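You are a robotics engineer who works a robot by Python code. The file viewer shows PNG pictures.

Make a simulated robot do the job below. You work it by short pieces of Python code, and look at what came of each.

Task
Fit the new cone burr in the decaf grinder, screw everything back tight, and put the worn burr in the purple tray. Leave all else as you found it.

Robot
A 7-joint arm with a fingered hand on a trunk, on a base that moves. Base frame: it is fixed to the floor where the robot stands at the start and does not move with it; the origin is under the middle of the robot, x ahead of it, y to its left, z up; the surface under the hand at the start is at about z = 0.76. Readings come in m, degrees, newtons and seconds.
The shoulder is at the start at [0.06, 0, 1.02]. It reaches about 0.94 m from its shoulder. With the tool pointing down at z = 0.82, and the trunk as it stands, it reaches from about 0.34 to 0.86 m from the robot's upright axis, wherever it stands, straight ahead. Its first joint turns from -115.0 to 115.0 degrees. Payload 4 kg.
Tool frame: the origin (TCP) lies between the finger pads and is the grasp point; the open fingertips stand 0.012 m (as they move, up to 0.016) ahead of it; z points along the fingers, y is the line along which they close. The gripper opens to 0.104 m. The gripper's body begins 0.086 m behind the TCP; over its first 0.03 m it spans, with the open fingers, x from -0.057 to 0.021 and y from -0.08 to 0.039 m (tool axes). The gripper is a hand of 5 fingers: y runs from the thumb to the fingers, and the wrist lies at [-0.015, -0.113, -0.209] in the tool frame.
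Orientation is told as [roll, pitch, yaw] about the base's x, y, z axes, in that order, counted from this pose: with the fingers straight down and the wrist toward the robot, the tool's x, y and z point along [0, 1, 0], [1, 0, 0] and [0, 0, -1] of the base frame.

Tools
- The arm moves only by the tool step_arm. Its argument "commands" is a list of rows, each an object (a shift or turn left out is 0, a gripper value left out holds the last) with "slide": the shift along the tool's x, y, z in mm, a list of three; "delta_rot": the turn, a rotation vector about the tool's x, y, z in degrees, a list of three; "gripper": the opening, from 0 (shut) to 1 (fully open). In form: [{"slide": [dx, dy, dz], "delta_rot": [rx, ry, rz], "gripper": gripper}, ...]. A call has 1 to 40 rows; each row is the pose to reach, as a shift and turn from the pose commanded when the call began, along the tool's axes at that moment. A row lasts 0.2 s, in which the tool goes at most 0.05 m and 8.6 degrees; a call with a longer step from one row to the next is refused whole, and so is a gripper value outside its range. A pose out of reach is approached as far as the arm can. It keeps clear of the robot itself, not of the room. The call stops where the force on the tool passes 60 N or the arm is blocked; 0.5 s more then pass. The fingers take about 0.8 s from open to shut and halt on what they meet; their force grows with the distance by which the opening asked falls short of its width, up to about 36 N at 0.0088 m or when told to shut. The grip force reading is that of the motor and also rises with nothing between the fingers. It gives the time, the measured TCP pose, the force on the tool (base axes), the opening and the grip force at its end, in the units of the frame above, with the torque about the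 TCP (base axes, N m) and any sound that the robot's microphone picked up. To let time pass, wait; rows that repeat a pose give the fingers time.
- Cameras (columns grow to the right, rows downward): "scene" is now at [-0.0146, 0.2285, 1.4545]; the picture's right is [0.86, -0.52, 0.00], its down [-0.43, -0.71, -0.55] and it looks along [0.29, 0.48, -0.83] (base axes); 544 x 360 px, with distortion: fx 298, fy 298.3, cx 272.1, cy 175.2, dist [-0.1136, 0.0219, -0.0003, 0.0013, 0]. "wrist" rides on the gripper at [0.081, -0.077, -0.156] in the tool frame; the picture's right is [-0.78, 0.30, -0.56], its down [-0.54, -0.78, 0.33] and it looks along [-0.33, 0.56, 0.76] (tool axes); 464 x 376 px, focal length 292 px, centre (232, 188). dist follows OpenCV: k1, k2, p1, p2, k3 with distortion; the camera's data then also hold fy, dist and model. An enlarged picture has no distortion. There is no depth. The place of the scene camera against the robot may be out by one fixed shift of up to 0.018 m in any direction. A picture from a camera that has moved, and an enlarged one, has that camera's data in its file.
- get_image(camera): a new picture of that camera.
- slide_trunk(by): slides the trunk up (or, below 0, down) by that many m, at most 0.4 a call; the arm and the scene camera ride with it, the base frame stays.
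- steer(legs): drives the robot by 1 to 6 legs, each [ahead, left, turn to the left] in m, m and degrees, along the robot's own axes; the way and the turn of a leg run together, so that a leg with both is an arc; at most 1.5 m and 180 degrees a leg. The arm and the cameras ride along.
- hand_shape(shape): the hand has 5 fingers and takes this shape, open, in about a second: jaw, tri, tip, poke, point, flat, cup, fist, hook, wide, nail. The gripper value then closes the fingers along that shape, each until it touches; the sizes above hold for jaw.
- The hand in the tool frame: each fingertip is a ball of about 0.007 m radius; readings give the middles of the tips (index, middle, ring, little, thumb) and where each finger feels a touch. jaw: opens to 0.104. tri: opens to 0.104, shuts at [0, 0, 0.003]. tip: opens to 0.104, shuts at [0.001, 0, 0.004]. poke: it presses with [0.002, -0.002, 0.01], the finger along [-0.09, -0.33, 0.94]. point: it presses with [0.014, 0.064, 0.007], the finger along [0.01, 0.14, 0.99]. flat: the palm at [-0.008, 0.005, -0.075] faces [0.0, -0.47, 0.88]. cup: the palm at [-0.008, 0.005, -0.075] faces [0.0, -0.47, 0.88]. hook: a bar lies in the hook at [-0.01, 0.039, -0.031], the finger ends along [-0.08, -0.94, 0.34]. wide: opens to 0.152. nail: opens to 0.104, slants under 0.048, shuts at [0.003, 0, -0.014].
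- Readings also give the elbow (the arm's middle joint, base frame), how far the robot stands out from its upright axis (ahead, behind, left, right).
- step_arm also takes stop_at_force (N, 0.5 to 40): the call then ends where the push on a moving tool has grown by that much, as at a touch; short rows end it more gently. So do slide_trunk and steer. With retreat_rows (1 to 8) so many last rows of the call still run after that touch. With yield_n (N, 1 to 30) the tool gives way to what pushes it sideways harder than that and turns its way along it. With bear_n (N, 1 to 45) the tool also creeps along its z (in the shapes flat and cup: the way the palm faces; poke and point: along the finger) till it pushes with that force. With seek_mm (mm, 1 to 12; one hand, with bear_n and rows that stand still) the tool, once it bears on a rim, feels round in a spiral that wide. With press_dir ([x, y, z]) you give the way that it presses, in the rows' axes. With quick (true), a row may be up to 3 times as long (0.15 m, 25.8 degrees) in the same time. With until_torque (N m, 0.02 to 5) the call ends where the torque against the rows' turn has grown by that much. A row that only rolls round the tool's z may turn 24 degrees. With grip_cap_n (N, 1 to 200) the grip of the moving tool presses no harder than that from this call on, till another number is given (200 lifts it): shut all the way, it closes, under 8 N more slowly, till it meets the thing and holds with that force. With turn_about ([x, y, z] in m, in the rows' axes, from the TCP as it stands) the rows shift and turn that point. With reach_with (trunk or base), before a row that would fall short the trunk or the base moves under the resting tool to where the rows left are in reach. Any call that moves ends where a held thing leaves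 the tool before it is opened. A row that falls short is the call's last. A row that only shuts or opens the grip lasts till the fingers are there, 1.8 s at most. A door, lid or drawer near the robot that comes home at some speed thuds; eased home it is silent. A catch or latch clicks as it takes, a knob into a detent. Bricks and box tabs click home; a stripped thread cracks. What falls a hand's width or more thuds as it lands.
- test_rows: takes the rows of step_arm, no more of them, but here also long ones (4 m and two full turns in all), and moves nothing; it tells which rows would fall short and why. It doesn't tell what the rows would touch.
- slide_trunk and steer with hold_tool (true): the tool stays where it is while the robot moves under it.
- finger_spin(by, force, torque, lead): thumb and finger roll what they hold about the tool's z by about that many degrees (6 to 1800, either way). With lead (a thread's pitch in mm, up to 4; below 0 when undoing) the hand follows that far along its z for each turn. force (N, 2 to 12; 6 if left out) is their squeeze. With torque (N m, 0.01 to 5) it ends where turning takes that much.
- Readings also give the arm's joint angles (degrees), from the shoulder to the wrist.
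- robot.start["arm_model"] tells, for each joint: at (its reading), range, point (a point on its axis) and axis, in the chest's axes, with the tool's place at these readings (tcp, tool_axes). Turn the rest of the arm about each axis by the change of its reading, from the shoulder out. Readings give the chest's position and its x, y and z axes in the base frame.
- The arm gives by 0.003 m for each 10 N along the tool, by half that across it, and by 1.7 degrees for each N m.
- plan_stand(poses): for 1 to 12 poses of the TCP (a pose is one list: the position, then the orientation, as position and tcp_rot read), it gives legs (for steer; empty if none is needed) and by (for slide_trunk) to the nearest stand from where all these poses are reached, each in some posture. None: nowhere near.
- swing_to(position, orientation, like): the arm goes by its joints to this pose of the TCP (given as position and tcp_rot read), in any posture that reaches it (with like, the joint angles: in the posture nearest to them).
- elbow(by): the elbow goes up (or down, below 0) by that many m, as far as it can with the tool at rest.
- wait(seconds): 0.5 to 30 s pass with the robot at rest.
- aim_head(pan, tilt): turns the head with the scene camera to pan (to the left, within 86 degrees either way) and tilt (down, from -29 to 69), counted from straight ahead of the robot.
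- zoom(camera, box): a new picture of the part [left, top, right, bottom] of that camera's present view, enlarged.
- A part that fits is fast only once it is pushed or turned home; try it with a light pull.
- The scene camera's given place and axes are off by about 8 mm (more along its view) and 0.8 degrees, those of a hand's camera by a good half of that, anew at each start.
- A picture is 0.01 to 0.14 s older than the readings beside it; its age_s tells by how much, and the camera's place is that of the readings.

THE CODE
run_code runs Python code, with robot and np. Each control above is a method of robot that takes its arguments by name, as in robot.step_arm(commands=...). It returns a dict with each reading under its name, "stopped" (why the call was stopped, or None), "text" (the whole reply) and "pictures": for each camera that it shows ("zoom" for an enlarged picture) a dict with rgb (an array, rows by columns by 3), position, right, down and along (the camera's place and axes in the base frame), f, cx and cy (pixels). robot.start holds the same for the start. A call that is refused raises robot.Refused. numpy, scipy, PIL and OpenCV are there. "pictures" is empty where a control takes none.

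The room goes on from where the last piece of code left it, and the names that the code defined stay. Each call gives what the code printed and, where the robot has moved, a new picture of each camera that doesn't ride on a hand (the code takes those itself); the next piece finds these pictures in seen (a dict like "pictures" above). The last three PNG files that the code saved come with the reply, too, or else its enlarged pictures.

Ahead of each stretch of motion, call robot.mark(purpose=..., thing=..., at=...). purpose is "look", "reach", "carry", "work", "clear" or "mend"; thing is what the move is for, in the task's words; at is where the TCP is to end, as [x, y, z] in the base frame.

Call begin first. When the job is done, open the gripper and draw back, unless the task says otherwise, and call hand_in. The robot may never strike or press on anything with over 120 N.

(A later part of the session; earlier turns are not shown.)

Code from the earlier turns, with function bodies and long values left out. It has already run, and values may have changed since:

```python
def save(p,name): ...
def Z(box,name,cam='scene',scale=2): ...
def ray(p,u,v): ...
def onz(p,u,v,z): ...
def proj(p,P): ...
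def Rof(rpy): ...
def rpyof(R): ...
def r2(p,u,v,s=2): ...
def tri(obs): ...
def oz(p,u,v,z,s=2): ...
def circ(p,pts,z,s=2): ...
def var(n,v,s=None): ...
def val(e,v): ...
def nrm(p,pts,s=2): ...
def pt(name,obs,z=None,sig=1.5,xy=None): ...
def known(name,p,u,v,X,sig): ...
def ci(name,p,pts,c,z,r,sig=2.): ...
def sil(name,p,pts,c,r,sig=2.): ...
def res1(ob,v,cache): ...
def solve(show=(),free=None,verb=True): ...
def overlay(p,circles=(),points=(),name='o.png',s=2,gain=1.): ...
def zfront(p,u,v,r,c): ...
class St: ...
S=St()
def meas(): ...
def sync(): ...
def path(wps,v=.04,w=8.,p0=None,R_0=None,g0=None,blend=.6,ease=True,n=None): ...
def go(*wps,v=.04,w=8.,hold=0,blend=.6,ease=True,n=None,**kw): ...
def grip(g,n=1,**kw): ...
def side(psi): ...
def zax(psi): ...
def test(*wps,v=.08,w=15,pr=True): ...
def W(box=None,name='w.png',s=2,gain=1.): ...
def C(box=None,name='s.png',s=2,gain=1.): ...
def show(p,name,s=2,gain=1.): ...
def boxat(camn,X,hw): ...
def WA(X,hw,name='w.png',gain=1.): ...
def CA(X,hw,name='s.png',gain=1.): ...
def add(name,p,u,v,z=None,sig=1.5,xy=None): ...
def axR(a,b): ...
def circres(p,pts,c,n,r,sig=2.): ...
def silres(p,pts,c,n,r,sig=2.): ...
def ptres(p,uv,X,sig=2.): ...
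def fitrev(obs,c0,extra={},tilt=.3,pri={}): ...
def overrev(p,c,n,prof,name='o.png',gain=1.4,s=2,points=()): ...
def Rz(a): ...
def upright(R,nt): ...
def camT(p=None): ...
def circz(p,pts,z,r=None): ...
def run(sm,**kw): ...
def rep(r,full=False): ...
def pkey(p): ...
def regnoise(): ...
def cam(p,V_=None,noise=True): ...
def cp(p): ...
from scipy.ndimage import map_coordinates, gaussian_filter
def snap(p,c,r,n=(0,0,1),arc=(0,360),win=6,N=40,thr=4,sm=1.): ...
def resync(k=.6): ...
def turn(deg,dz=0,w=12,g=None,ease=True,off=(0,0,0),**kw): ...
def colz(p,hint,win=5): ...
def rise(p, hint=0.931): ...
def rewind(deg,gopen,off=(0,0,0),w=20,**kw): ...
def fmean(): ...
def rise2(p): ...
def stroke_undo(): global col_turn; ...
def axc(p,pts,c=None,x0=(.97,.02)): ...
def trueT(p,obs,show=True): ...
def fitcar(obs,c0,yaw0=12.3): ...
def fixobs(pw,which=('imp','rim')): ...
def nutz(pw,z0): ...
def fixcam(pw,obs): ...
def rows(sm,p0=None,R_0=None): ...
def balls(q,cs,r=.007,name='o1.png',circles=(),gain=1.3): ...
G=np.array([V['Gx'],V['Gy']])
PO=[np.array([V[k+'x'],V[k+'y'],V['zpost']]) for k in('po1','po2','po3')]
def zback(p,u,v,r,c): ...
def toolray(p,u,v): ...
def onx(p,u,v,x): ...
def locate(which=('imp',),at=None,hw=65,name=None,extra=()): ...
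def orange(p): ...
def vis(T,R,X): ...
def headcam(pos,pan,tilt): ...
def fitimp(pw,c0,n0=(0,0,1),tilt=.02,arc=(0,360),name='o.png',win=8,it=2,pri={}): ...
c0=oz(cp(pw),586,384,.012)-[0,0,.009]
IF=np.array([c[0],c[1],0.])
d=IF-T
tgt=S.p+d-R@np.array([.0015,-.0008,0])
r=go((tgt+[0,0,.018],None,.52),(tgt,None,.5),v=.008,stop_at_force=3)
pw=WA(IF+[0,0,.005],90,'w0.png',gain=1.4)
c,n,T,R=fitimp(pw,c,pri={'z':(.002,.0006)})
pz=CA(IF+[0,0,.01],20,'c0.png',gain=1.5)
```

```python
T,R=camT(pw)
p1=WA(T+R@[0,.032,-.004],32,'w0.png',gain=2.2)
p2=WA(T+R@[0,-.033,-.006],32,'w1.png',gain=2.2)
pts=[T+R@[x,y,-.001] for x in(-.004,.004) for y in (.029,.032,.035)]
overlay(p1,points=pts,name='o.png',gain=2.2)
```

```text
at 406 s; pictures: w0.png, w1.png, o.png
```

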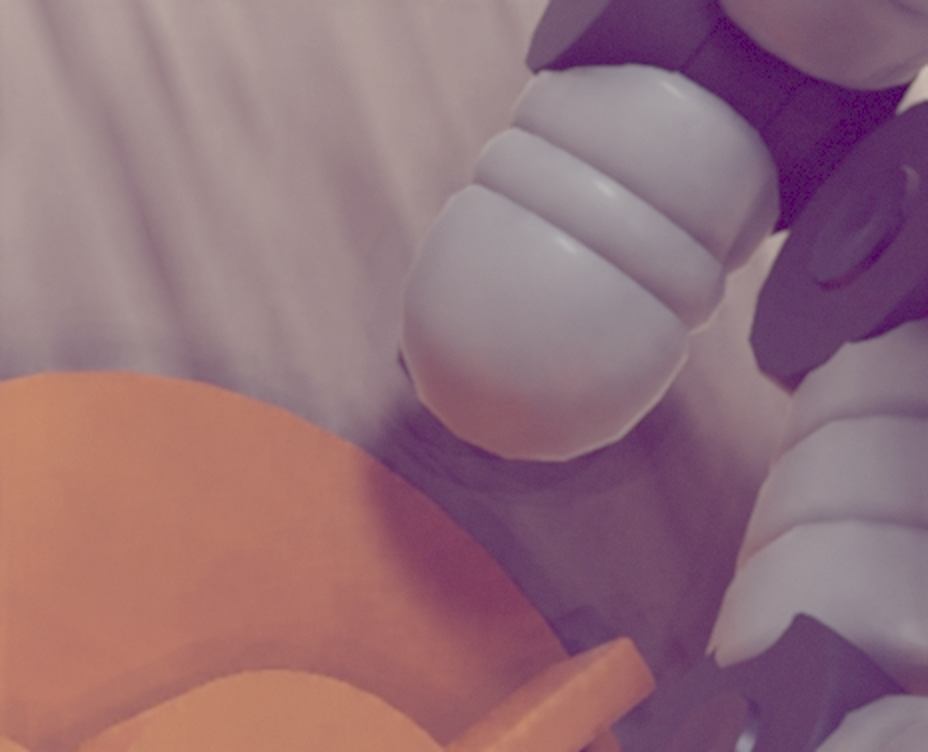

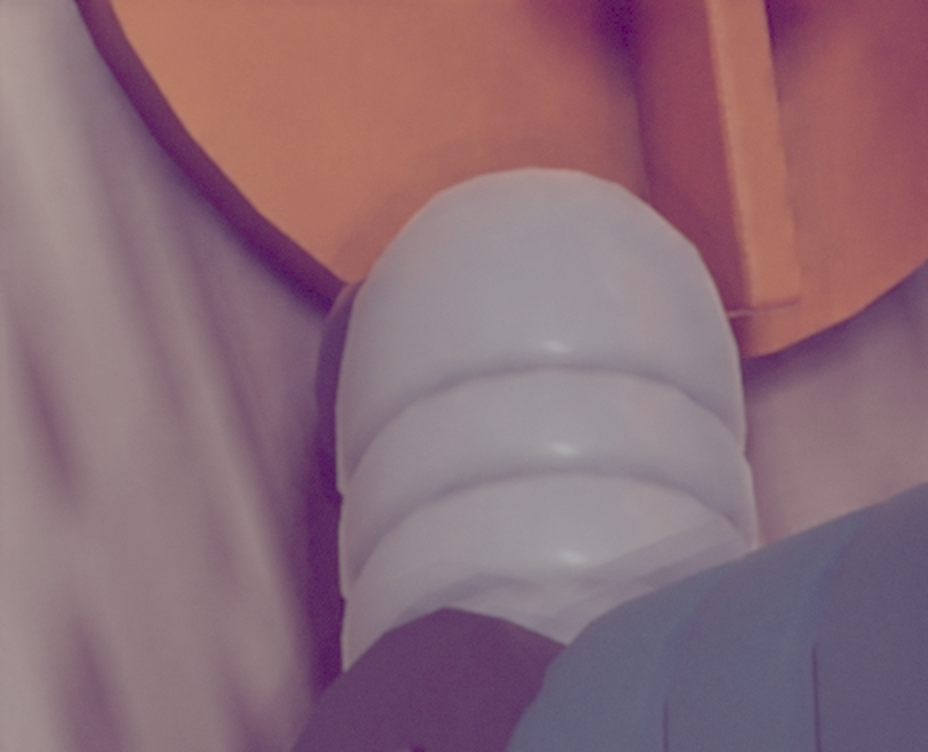

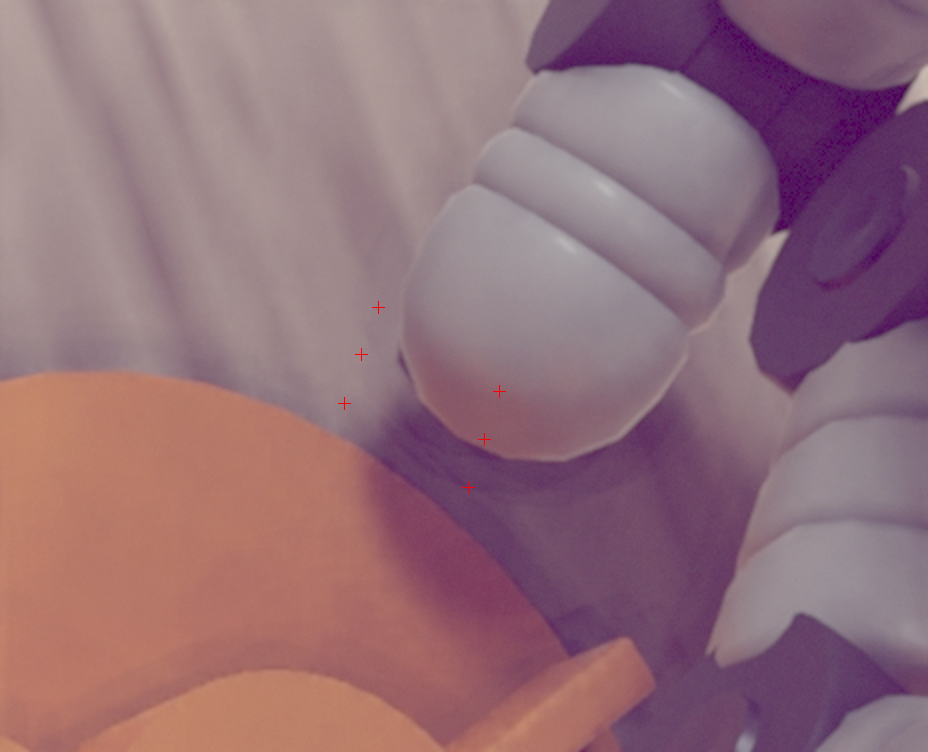

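```python
r=run([(S.p+[0,0,-.002],S.R,.465)]*2)
r=run([(S.p,S.R,.465)]*6,bear_n=3); print(r['fingertips'])
pw=WA(IF+[0,0,.005],90,'w0.png',gain=1.4)
c,n,T,R=fitimp(pw,c,pri={'z':(.002,.0006)}); print(T,S.p)
```

```text
clock 406.6 | posit [0.523, 0.7971, 0.0011] | tcp_r [0.0, 0.1, -32.5] | force [0.1, 0.0, 0.0] | momen [0.01, 0.01, 0.02] | openi 0.044 | gripp 0.1 | joint [7.4, 90.2, 32.2, 49.2, 85.8, -28.1, -102.3]
    joints allow a turn about the tool's z of: [50.0, -20.0]
    stops so far: 1
clock 408.0 | posit [0.5244, 0.7971, -0.0029] | tcp_r [0.0, 0.2, -32.5] | force [-0.3, 1.6, 2.8] | momen [0.03, 0.11, -0.05] | openi 0.0488 | gripp 0.1 | joint [7.3, 90.9, 32.3, 48.5, 85.9, -28.0, -102.7]
    mean force: [-0.03, 0.2, 1.78]
    touch: [-, -, -, -, [-0.0027, -0.0267, -0.0056]]
    joints allow a turn about the tool's z of: [50.0, -20.0]
    stops so far: 1
[[0.0015, 0.03, -0.0127], [-0.009, -0.0044, -0.0485], [-0.0257, -0.0065, -0.0563], [-0.0358, -0.0088, -0.0621], [0.0009, -0.0323, -0.0148]]
c [0.5227 0.7973 0.0025] sd [0.0702 0.2219 0.2738] n [-0.0042 -0.0213  0.9998] tilt 1.24 sd [0.3246 0.2632] {} rms 1.75
c [0.5227 0.7972 0.0026] sd [0.0676 0.2187 0.265 ] n [ 0.0013 -0.009   1.    ] tilt 0.52 sd [0.3459 0.2514] {} rms 0.46
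in tool (mm) [ 0.3 -0.6 -5.7] n [-0.008  0.003 -1.   ]
[ 0.5231  0.7966 -0.0031] [ 0.5244  0.7971 -0.0029]
at 408 s; pictures: scene, w0.png, o.png
```

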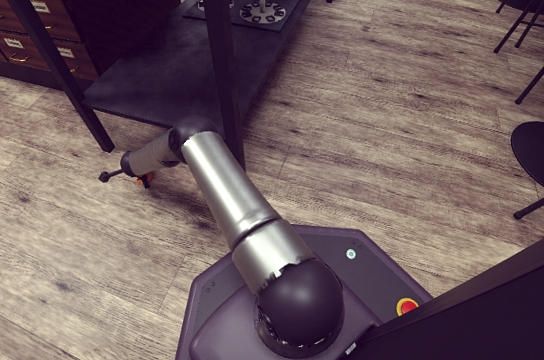

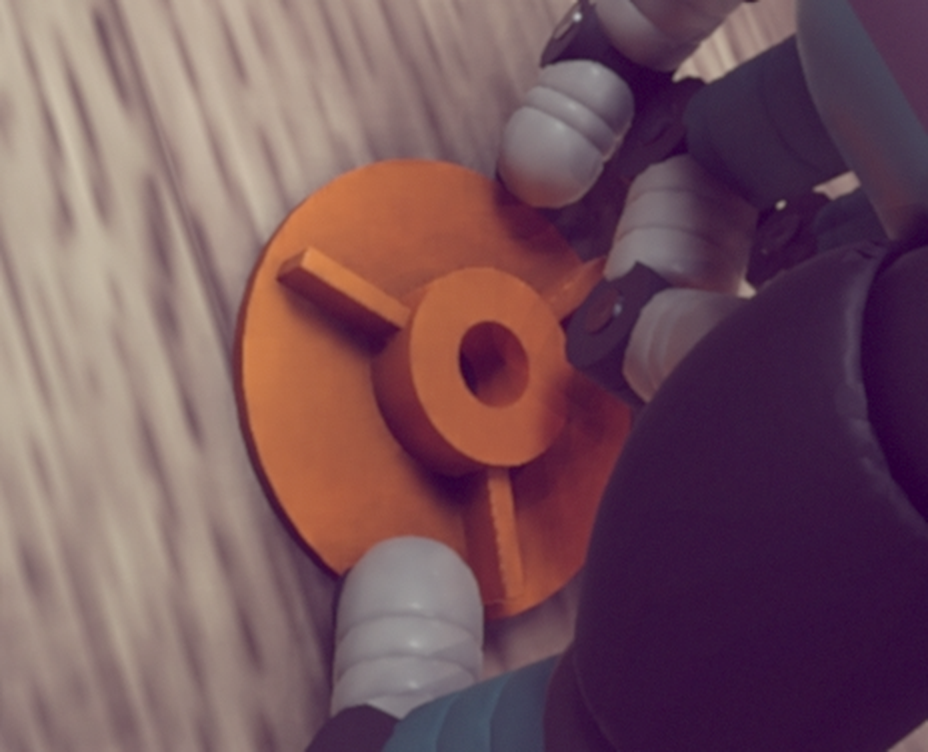

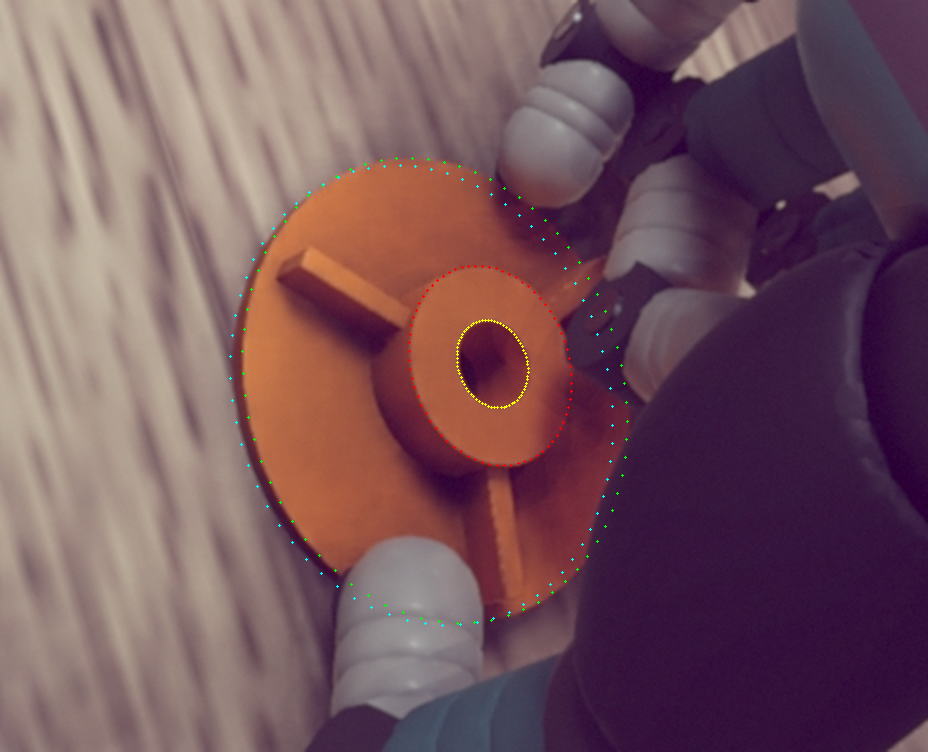

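```python
resync(.5)
sh=S.R@np.array([0,-.0025,0])
r=run([(S.p+[0,0,.004],S.R,.465),(S.p+[0,0,.006]+sh*.5,S.R,.505),(S.p+[0,0,.005]+sh,S.R,.505),(S.p+[0,0,.004]+sh,S.R,.505)])
Pk_=S.p.copy()
r=run([(S.p,S.R,.505)]*6,bear_n=4); print(r['fingertips']); S.p[:2]=Pk_[:2]
pw=WA(IF+[0,0,.005],90,'w0.png',gain=1.4)
c,n,T,R=fitimp(pw,c,pri={'z':(.002,.0006)}); print(T,S.p)
```

```text
resync d(mm) [-0.5673 -0.3841 -0.1526] rot [-0.04 -0.   -0.04]
clock 409.1 | posit [0.5206, 0.7966, 0.0001] | tcp_r [0.0, 0.1, -32.5] | force [0.3, -0.8, 0.3] | momen [0.02, 0.02, 0.02] | openi 0.0528 | gripp 0.1 | joint [7.5, 89.8, 31.7, 50.2, 84.9, -27.9, -100.9]
    joints allow a turn about the tool's z of: [50.0, -20.0]
    stops so far: 1
clock 410.5 | posit [0.522, 0.7968, -0.0022] | tcp_r [0.0, -0.1, -32.6] | force [-0.6, -0.4, 4.3] | momen [0.02, 0.04, 0.02] | openi 0.0516 | gripp 0.0 | joint [7.3, 90.5, 31.6, 49.4, 84.7, -27.7, -100.8]
    mean force: [-0.22, -0.11, 2.38]
    touch: [[0.0043, 0.031, -0.0021], -, -, -, [-0.003, -0.0297, -0.0031]]
    joints allow a turn about the tool's z of: [50.0, -20.0]
    stops so far: 1
[[0.0008, 0.0335, -0.011], [-0.009, -0.0044, -0.0485], [-0.0257, -0.0065, -0.0563], [-0.0358, -0.0088, -0.0621], [-0.0004, -0.034, -0.0111]]
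c [0.5232 0.7966 0.0019] sd [0.0669 0.2074 0.2531] n [-0.0043 -0.0089  1.    ] tilt 0.57 sd [0.323  0.2514] {} rms 1.28
c [0.5232 0.7966 0.002 ] sd [0.0651 0.1994 0.2472] n [ 0.0003 -0.005   1.    ] tilt 0.29 sd [0.2967 0.2465] {} rms 0.57
in tool (mm) [ 1.   0.6 -6.1] n [-0.004  0.003 -1.   ]
[ 0.5221  0.7961 -0.0041] [ 0.522   0.7983 -0.0022]
at 411 s; pictures: scene, w0.png, o.png
```

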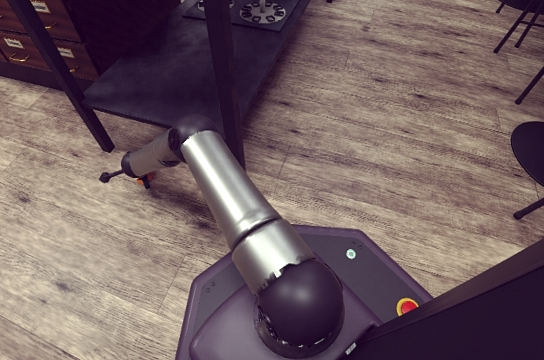

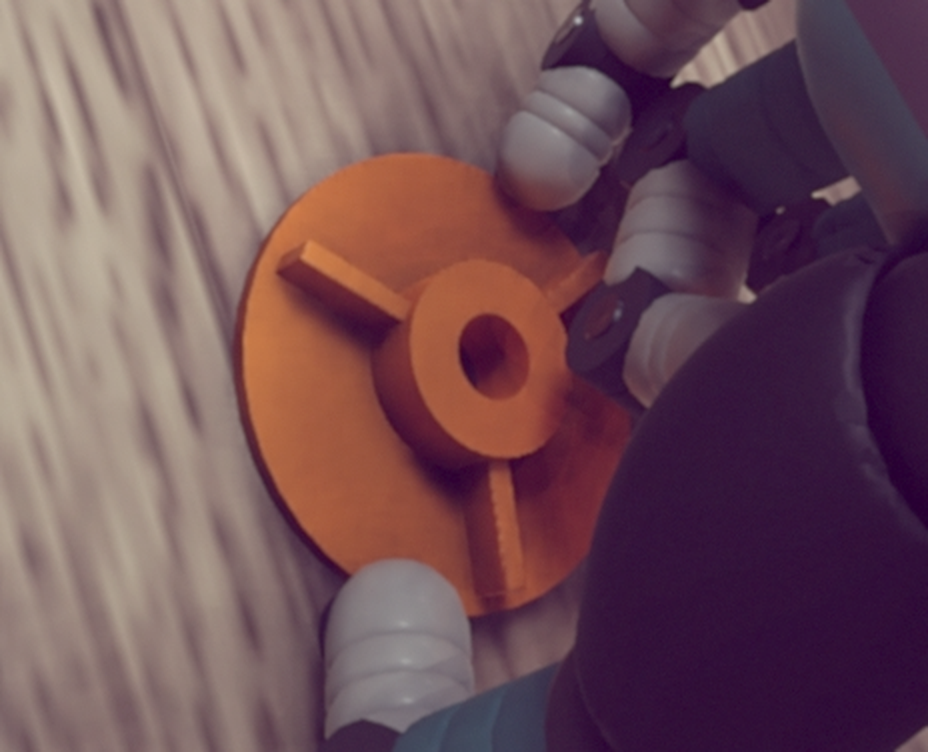

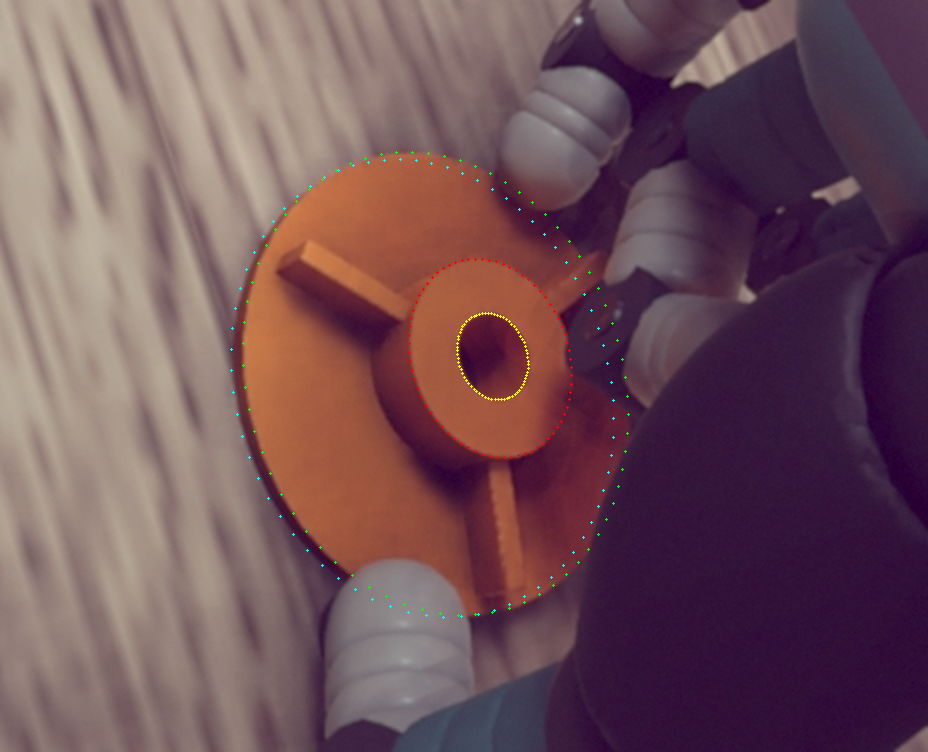

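```python
Pk_=S.p.copy()
r=run([(S.p,S.R,0)]*4,bear_n=4,grip_cap_n=5); print(r['fingertips']); S.p[:2]=Pk_[:2]
pw=WA(IF+[0,0,.005],90,'w0.png',gain=1.4)
c,n,T,R=fitimp(pw,c); print(T,S.p)
```

```text
clock 411.9 | posit [0.5205, 0.7975, -0.0041] | tcp_r [0.1, 0.2, -32.5] | force [0.1, 0.5, 4.2] | momen [0.05, 0.05, 0.01] | openi 0.0492 | gripp 5.1 | joint [7.3, 90.7, 31.8, 49.3, 85.0, -27.7, -101.3]
    mean force: [-0.18, 0.49, 2.03]
    touch: [[-0.0033, 0.0269, -0.0068], -, -, -, [0.0046, -0.0266, -0.0068]]
    joints allow a turn about the tool's z of: [50.0, -20.0]
    stops so far: 1
[[0.0005, 0.031, -0.0125], [-0.0092, -0.0044, -0.0552], [-0.0255, -0.0071, -0.0613], [-0.0362, -0.0077, -0.0668], [0.0006, -0.0306, -0.0137]]
c [0.5238 0.7979 0.0025] sd [0.0701 0.2271 0.2739] n [-0.0004 -0.0085  1.    ] tilt 0.49 sd [0.358  0.2592] {} rms 0.8
c [0.5238 0.7978 0.0025] sd [0.0736 0.2286 0.2788] n [-0.0019 -0.0036  1.    ] tilt 0.24 sd [0.3511 0.2556] {} rms 0.38
in tool (mm) [ 1.4  0.5 -7.4] n [-0.001 -0.003 -1.   ]
[ 0.5227  0.7969 -0.005 ] [ 0.522   0.7983 -0.0041]
at 412 s; pictures: scene, w0.png, o.png
```

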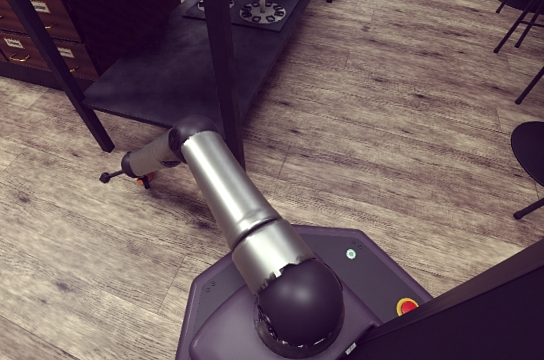

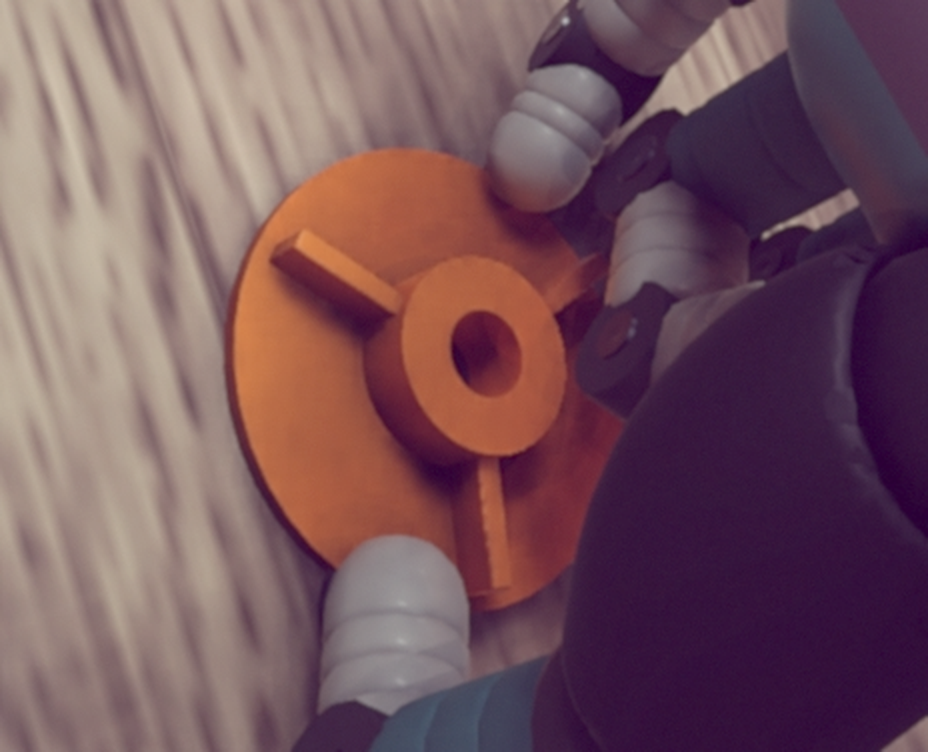

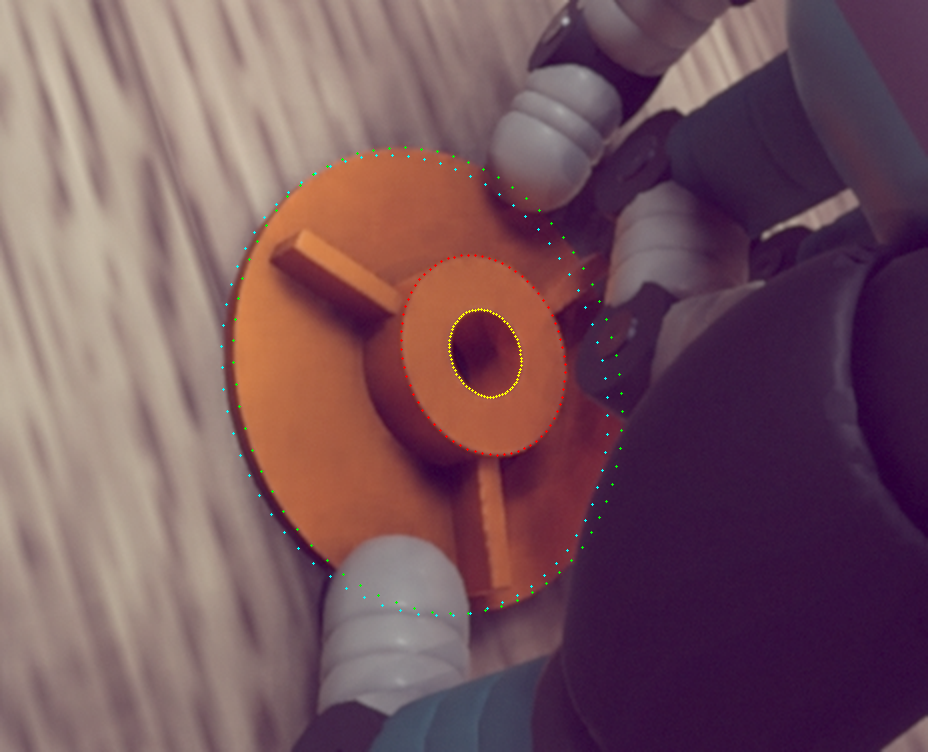

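```python
r=run([(S.p+[0,0,z],S.R,0) for z in (.003,.008,.016,.024,.027)]); print(r['fingertips'])
T,R=camT(); boxF=boxat('w',T+R@[0,0,-.01],90); pw=W(boxF,'w0.png',gain=1.4)
c,n,T,R=fitimp(pw,T+R@[.0014,.0005,-.0074],tilt=.2)
import time
r=rep(robot.wait(seconds=2.5)); pw=W(boxF,'w1.png',gain=1.4)
c,n,T,R=fitimp(pw,c,n,tilt=.2,name='o.png')
```

```text
clock 413.5 | posit [0.5218, 0.7978, 0.0202] | tcp_r [0.0, 0.1, -32.5] | force [-0.2, 0.1, 0.1] | momen [-0.03, 0.01, -0.01] | openi 0.0498 | gripp 5.2 | joint [8.2, 87.3, 32.4, 52.5, 85.6, -28.9, -101.5]
    touch: [[-0.0024, 0.0272, -0.0071], -, -, -, [0.0054, -0.0276, -0.0064]]
    joints allow a turn about the tool's z of: [50.0, -20.0]
    stops so far: 1
[[0.0005, 0.031, -0.0125], [-0.0083, -0.0026, -0.0566], [-0.0255, -0.0058, -0.0642], [-0.0377, -0.007, -0.0694], [0.0014, -0.0314, -0.0123]]
c [0.5232 0.7981 0.0261] sd [0.0782 0.2527 0.2989] n [-0.0067 -0.0169  0.9998] tilt 1.04 sd [0.4174 0.2669] {} rms 1.01
c [0.5232 0.7979 0.0259] sd [0.0765 0.2471 0.2906] n [-0.0076 -0.0079  0.9999] tilt 0.63 sd [0.4263 0.2705] {} rms 0.62
in tool (mm) [ 1.8  0.3 -7.1] n [-0.01  -0.004 -1.   ]
clock 416.0 | posit [0.522, 0.7978, 0.0202] | tcp_r [0.0, 0.1, -32.5] | force [0.3, 0.2, 0.2] | momen [0.02, -0.01, -0.02] | openi 0.0498 | gripp 5.1 | joint [8.2, 87.3, 32.4, 52.4, 85.7, -28.9, -101.6]
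    mean force: [0.01, -0.15, -0.32]
    touch: [[-0.0027, 0.0269, -0.006], -, -, -, [0.0052, -0.0271, -0.0062]]
    stops so far: 1
c [0.5233 0.7983 0.0261] sd [0.0785 0.2537 0.3042] n [-0.0098 -0.0295  0.9995] tilt 1.78 sd [0.3815 0.2567] {} rms 1.16
c [0.5234 0.7979 0.0259] sd [0.0783 0.2596 0.2948] n [-0.0093 -0.0104  0.9999] tilt 0.8 sd [0.4637 0.2645] {} rms 0.55
in tool (mm) [ 1.8  0.3 -7.1] n [-0.013 -0.004 -1.   ]
at 416 s; pictures: scene, w0.png, w1.png, o.png
```

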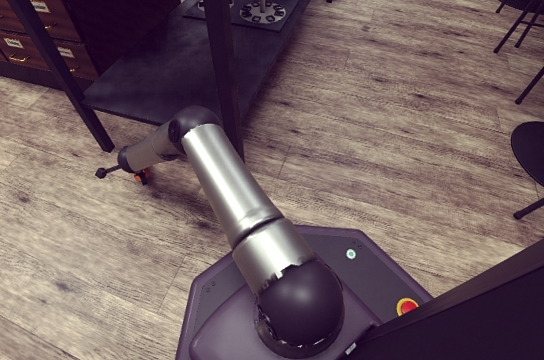

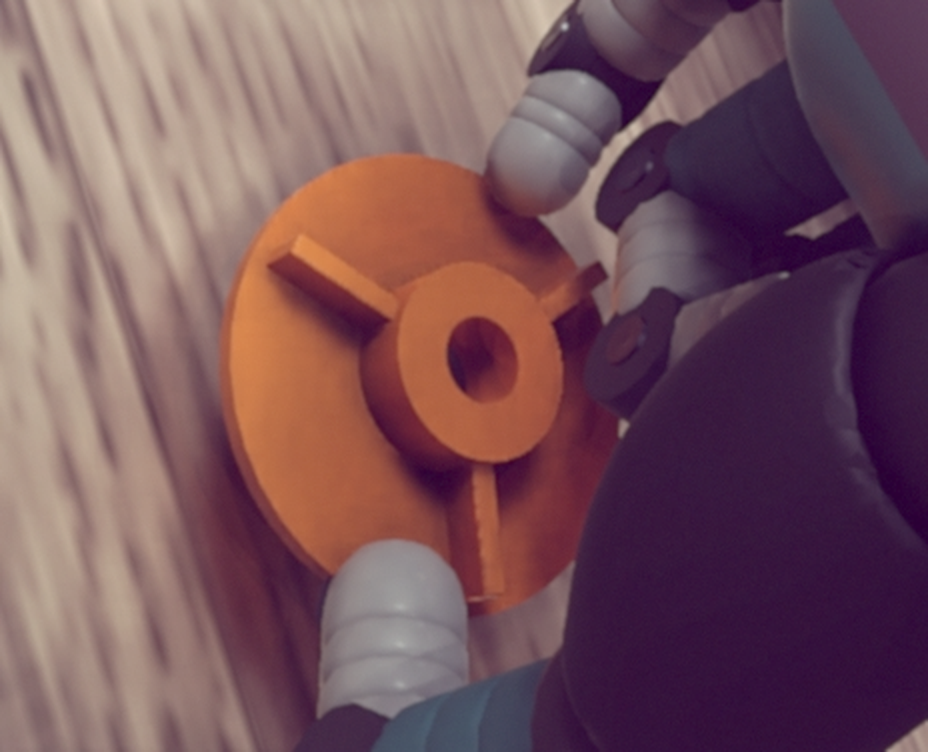

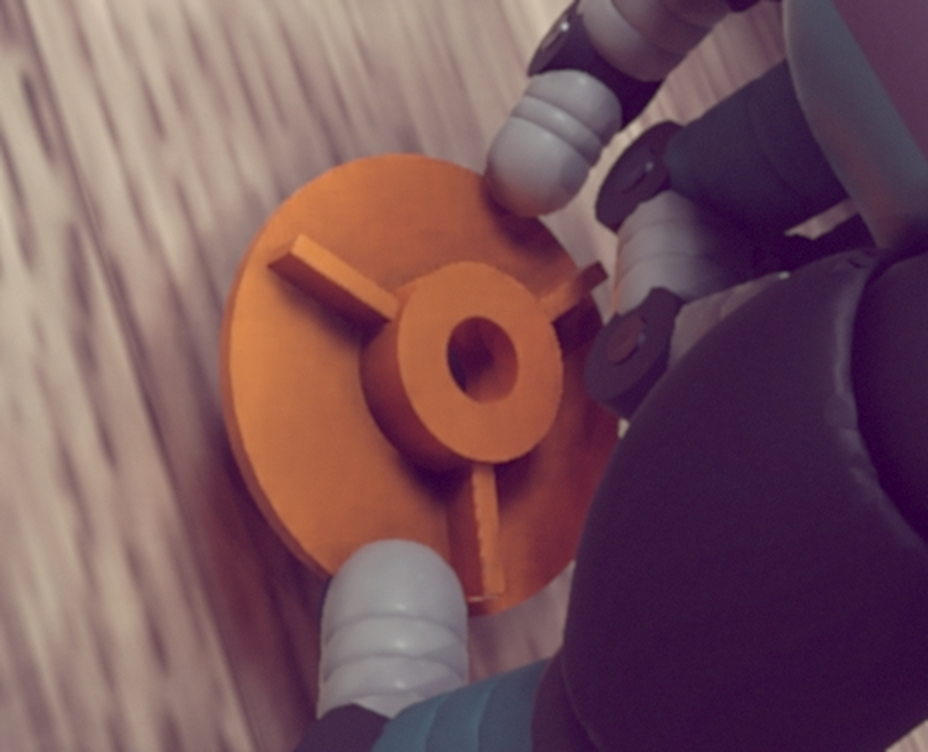

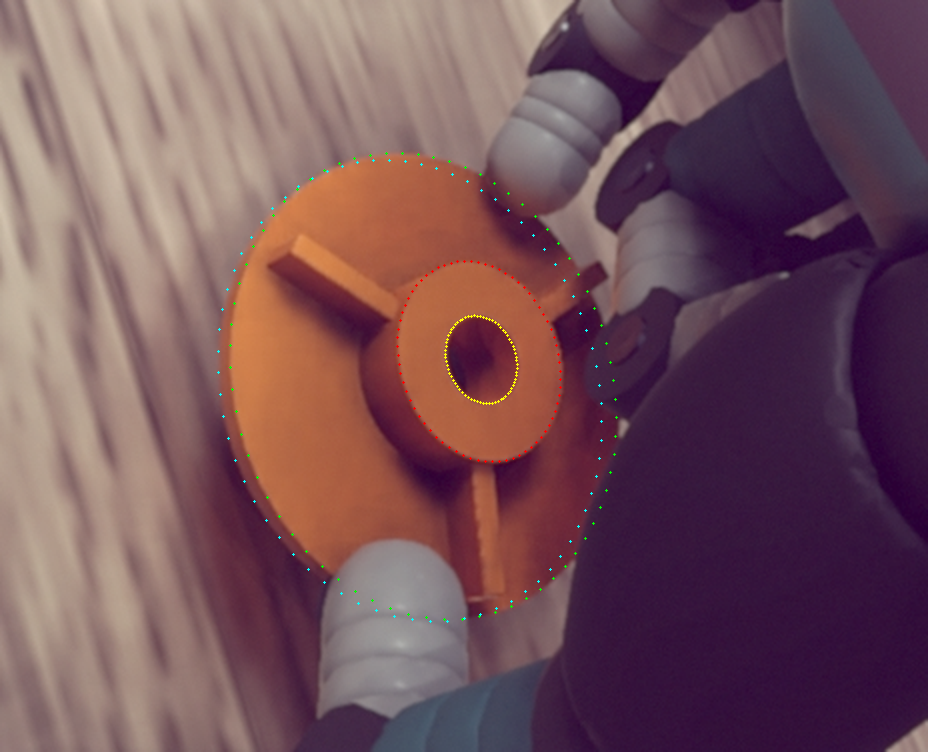

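```python
robot.mark(purpose='mend',thing='dropped impeller',at=[.322,.255,.757])
r=go((S.p+[-.01,.02,.04],),([.36,.96,.2],),v=.025); assert not r['stopped'] and 'out of reach' not in r['text']
print(r['elbow'])
pw=W(boxF,None); T,R=camT(pw); c,n,T,R=fitimp(pw,T+R@[.0018,.0003,-.0071],tilt=.2,name='o1.png')
assert r['elbow'][1]>.84
for by in (.38,.37):
    r=rep(robot.slide_trunk(by=by)); assert not r['stopped']; S.p=S.p+[0,0,by]
print(r['elbow'],r['trunk travel left (down, up)'],r['chest position']); resync(1.)
pw=W(boxF,None); T,R=camT(pw); c,n,T,R=fitimp(pw,T+R@[.0018,.0003,-.0071],tilt=.2)
```

```text
clock 419.2 | posit [0.3591, 0.9603, 0.1957] | tcp_r [0.0, 0.1, -32.5] | force [0.9, 1.1, -0.2] | momen [-0.01, 0.0, -0.02] | openi 0.0498 | gripp 4.7 | joint [7.1, 48.1, 38.7, 107.3, 78.4, -42.8, -65.7]
    touch: [[-0.0036, 0.0265, -0.0074], -, -, -, [0.0036, -0.027, -0.0056]]
    joints allow a turn about the tool's z of: [310.0, -230.0]
    stops so far: 1
[0.0748, 0.8695, 0.6685]
c [0.3599 0.962  0.2034] sd [0.1098 0.3277 0.3947] n [0.0103 0.025  0.9996] tilt 1.55 sd [0.6839 0.3557] {} rms 1.65
c [0.3597 0.9623 0.2041] sd [0.1197 0.3267 0.4087] n [0.027  0.0476 0.9985] tilt 3.14 sd [0.6664 0.3715] {} rms 1.09
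in tool (mm) [ 2.7 -0.9 -9. ] n [ 0.056 -0.007 -0.998]
clock 424.3 | posit [0.3583, 0.9599, 0.5747] | tcp_r [0.0, 0.2, -32.5] | force [-0.7, 0.0, -1.1] | momen [-0.02, 0.0, 0.01] | openi 0.0498 | gripp 4.6 | joint [7.3, 48.2, 38.9, 107.3, 78.3, -43.0, -65.7]
    touch: [[-0.0024, 0.0267, -0.0071], -, -, -, [0.004, -0.0269, -0.0053]]
    stops so far: 1
clock 429.3 | posit [0.36, 0.9595, 0.9451] | tcp_r [0.0, 0.1, -32.5] | force [-1.2, -1.1, 0.5] | momen [0.01, 0.03, -0.02] | openi 0.0498 | gripp 4.7 | joint [7.2, 48.1, 38.8, 107.4, 78.5, -42.9, -65.8]
    touch: [[-0.003, 0.0268, -0.0068], -, -, -, [0.0041, -0.0271, -0.0067]]
    stops so far: 1
[0.0706, 0.8635, 1.4188] [-0.766, 0.224] [-0.2126, 1.0038, 1.1847]
resync d(mm) [-0.1178  0.631  -5.3338] rot [-0.11  0.03 -0.02]
c [0.361  0.964  0.9522] sd [0.0758 0.2548 0.3028] n [-0.0033 -0.0108  0.9999] tilt 0.65 sd [0.4034 0.279 ] {} rms 2.03
c [0.361  0.9635 0.9518] sd [0.0762 0.2447 0.2957] n [-0.0049 -0.0041  1.    ] tilt 0.37 sd [0.37   0.2746] {} rms 0.66
in tool (mm) [ 2.2  0.1 -7.6] n [-0.006 -0.006 -1.   ]
at 429 s; pictures: scene, o1.png, o.png
```

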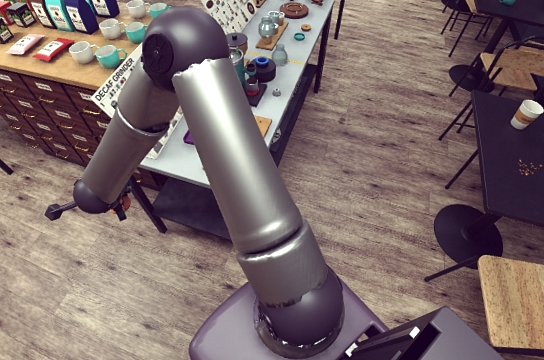

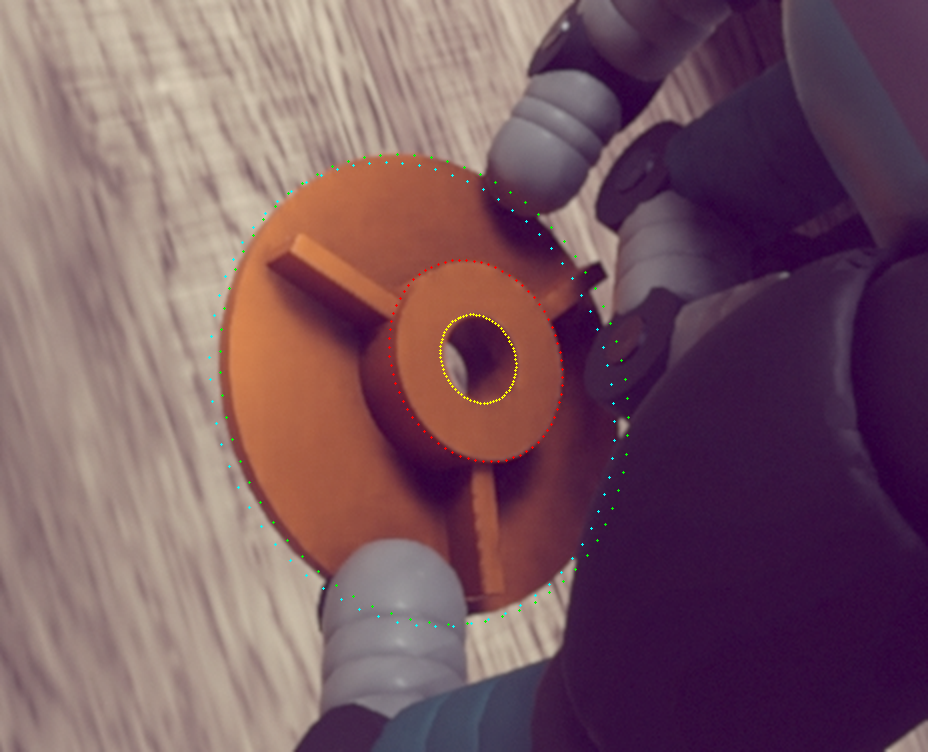

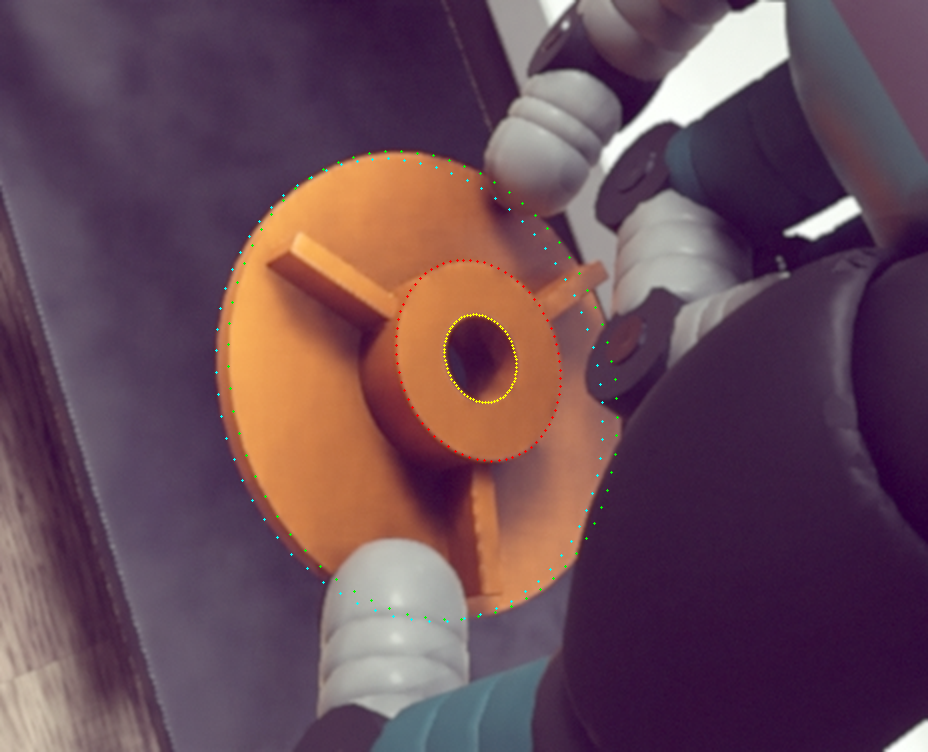

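```python
def leg(a,b):
    th=np.radians(b[2]-a[2]); d=Rz(-a[2])[:2,:2]@(np.array(b[:2])-a[:2])
    Vm=np.eye(2) if abs(th)<1e-4 else np.array([[np.sin(th)/th,-(1-np.cos(th))/th],[(1-np.cos(th))/th,np.sin(th)/th]])
    return [round(float(x),4) for x in np.r_[np.linalg.solve(Vm,d),b[2]-a[2]]]
B=np.array(S.r['robot x, y, heading']); print(B)
Ph=np.r_[B[:2]+Rz(B[2])[:2,:2]@[.33,.26],.95]
r=go((Ph,Rof([0,0,-25+B[2]])),v=.03); assert not r['stopped'] and 'out of reach' not in r['text']
L=[leg(B,[-.19,.55,0]),leg(np.array([-.19,.55,0]),[0,0,0])]; print(L)
r=rep(robot.steer(legs=L)); print(r['robot x, y, heading'],r['stopped'])
r=rep(robot.aim_head(pan=10,tilt=48)); sync(); resync(1.)
pw=W(boxF,None); T,R=camT(pw); c,n,T,R=fitimp(pw,T+R@[.0018,.0003,-.0071],tilt=.2)
pc=C(None,'c0.png'); pw=W(None,'w0.png',gain=1.2)
```

```text
[ -0.2158   0.9996 -19.7   ]
clock 432.4 | posit [0.1809, 1.1332, 0.9495] | tcp_r [-0.1, -0.2, -44.7] | force [0.1, -0.1, -0.2] | momen [0.01, 0.03, 0.0] | openi 0.0498 | gripp 4.7 | joint [-19.1, 45.3, 49.4, 123.8, 94.3, -69.9, -28.0]
    touch: [[-0.0022, 0.0282, -0.0068], -, -, -, [0.0018, -0.0267, -0.0063]]
    joints allow a turn about the tool's z of: [270.0, -300.0]
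    stops so far: 1
[[0.1028, -0.4407, 19.7], [0.19, -0.55, 0.0]]
clock 438.1 | posit [0.3329, 0.2606, 0.9496] | tcp_r [-0.1, -0.4, -24.6] | force [-0.2, 0.0, 0.3] | momen [-0.02, 0.01, 0.01] | openi 0.0498 | gripp 4.5 | joint [-19.2, 45.4, 49.4, 123.8, 94.2, -69.9, -27.9]
    touch: [[-0.0032, 0.027, -0.0064], -, -, -, [0.0015, -0.0269, -0.0064]]
    stops so far: 1
[0.0075, 0.0036, 0.7] None
clock 439.7 | posit [0.3329, 0.259, 0.9517] | tcp_r [0.0, -0.3, -24.6] | force [0.1, -0.3, -1.2] | momen [0.02, -0.02, 0.01] | openi 0.0498 | gripp 5.2 | joint [-19.2, 45.3, 49.4, 123.9, 94.2, -69.9, -27.9]
    touch: [[-0.0028, 0.0267, -0.0066], -, -, -, [0.0022, -0.0268, -0.0056]]
    stops so far: 1
resync d(mm) [-0.4839  0.7659 -0.8108] rot [-0.02 -0.   -0.05]
c [0.3325 0.2639 0.9588] sd [0.1381 0.3043 0.3768] n [-0.0159 -0.0002  0.9999] tilt 0.91 sd [0.5009 0.2993] {} rms 1.71
c [0.3327 0.2631 0.9581] sd [0.1322 0.2883 0.3515] n [-0.0144  0.0055  0.9999] tilt 0.88 sd [0.4347 0.2766] {} rms 1.0
in tool (mm) [ 2.7 -0.3 -8. ] n [-0.001 -0.01  -1.   ]
at 440 s; pictures: scene, o.png, c0.png, w0.png
```

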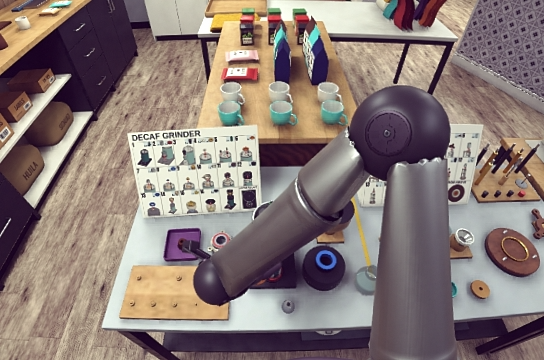

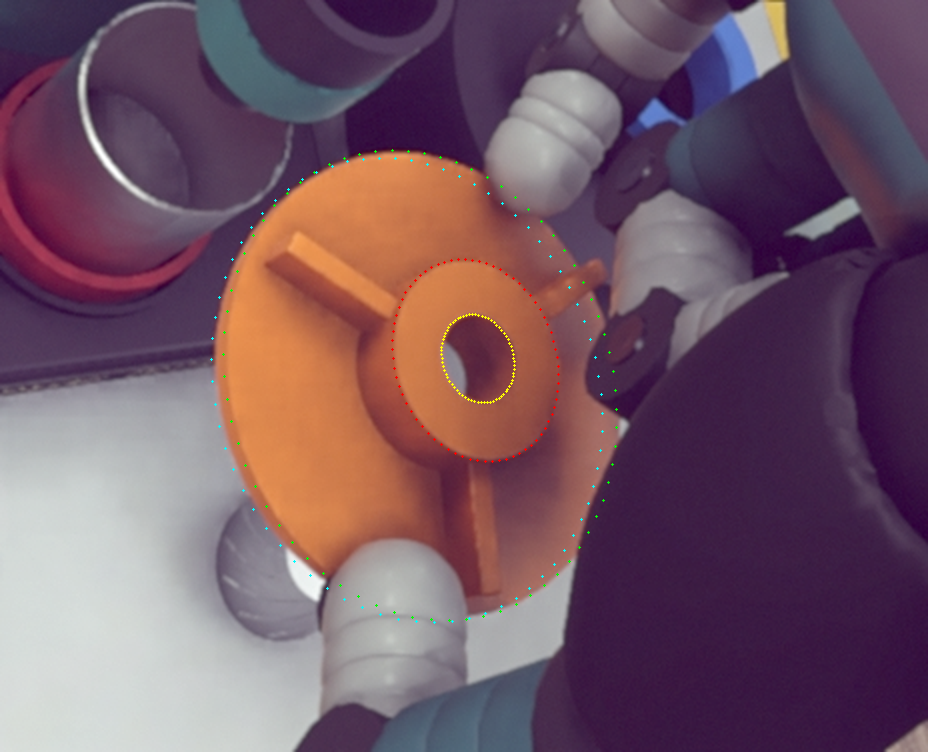

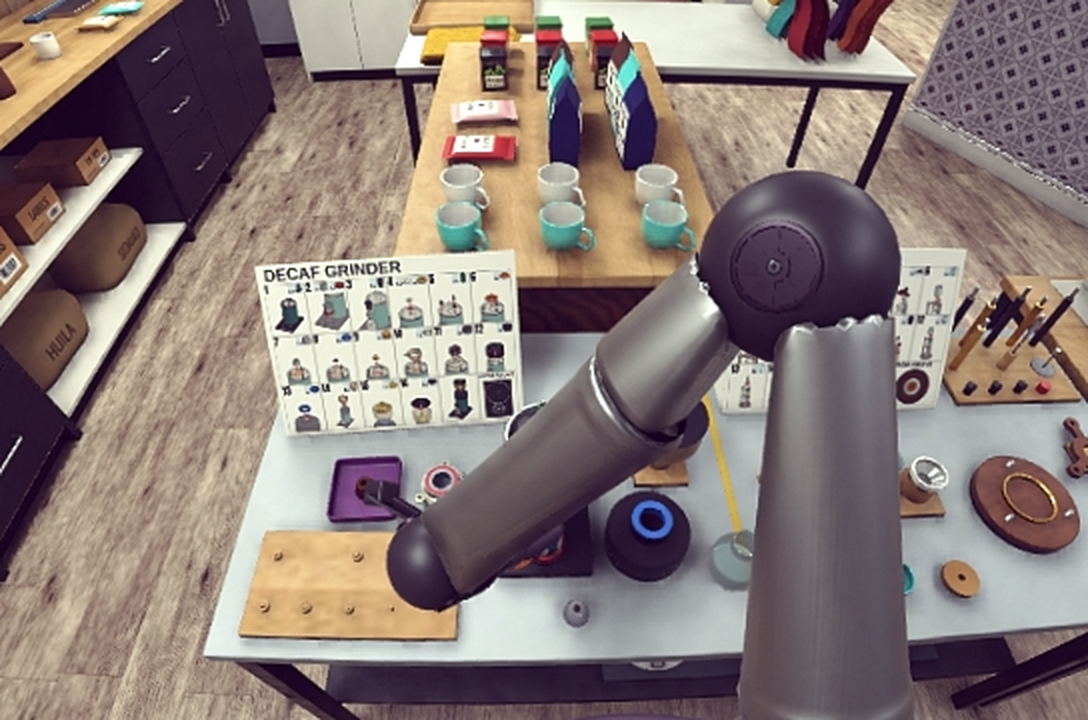

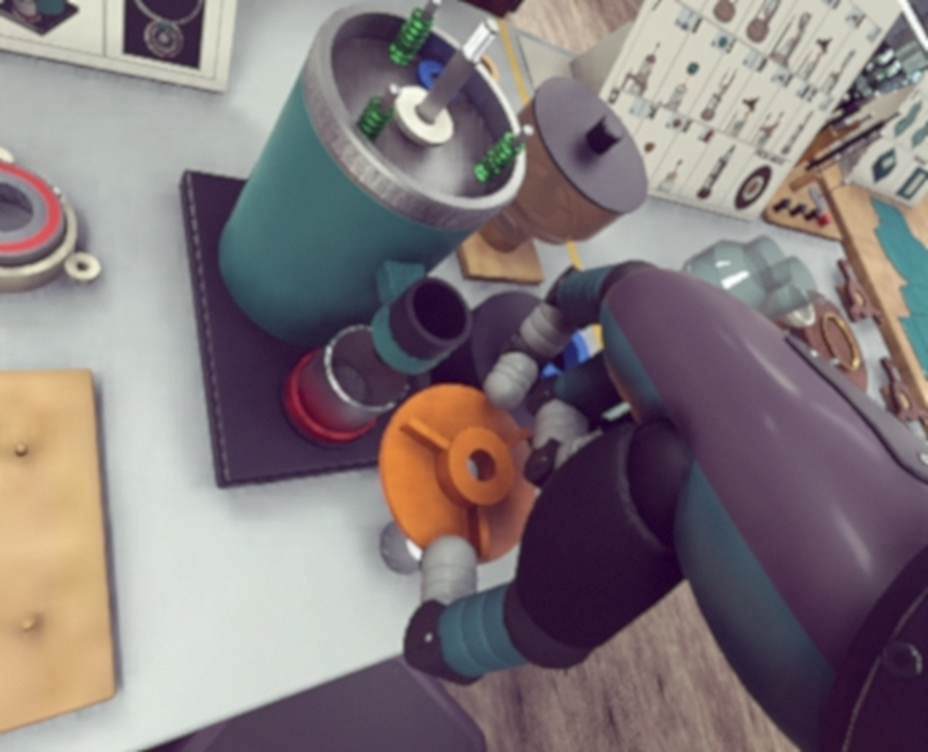

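```python
q=cp(pw)
for nme,uv,z in [('plate corner',(222,482),.775),('plate edge',(380,465),.775),('board',(116,692),.77),('board2',(92,372),.77),('edge',(140,750),.761),('edge',(400,658),.761),('cone',(408,545),.775)]: print(nme,oz(q,*uv,z).round(3))
p1=WA(np.r_[G,.95],65,'w0.png',gain=1.2)
overlay(p1,circles=[(*G,.9404,.05),(*G,.9862,.0039)],points=[np.r_[a[:2],.9597] for a in PO],name='o.png',gain=1.2)
```

```text
plate corner [0.365 0.296 0.775]
plate edge [0.382 0.201 0.775]
board [0.267 0.332 0.77 ]
board2 [0.419 0.365 0.77 ]
edge [0.241 0.318 0.761]
edge [0.268 0.181 0.761]
cone [0.333 0.182 0.775]
at 440 s; pictures: w0.png, o.png
```

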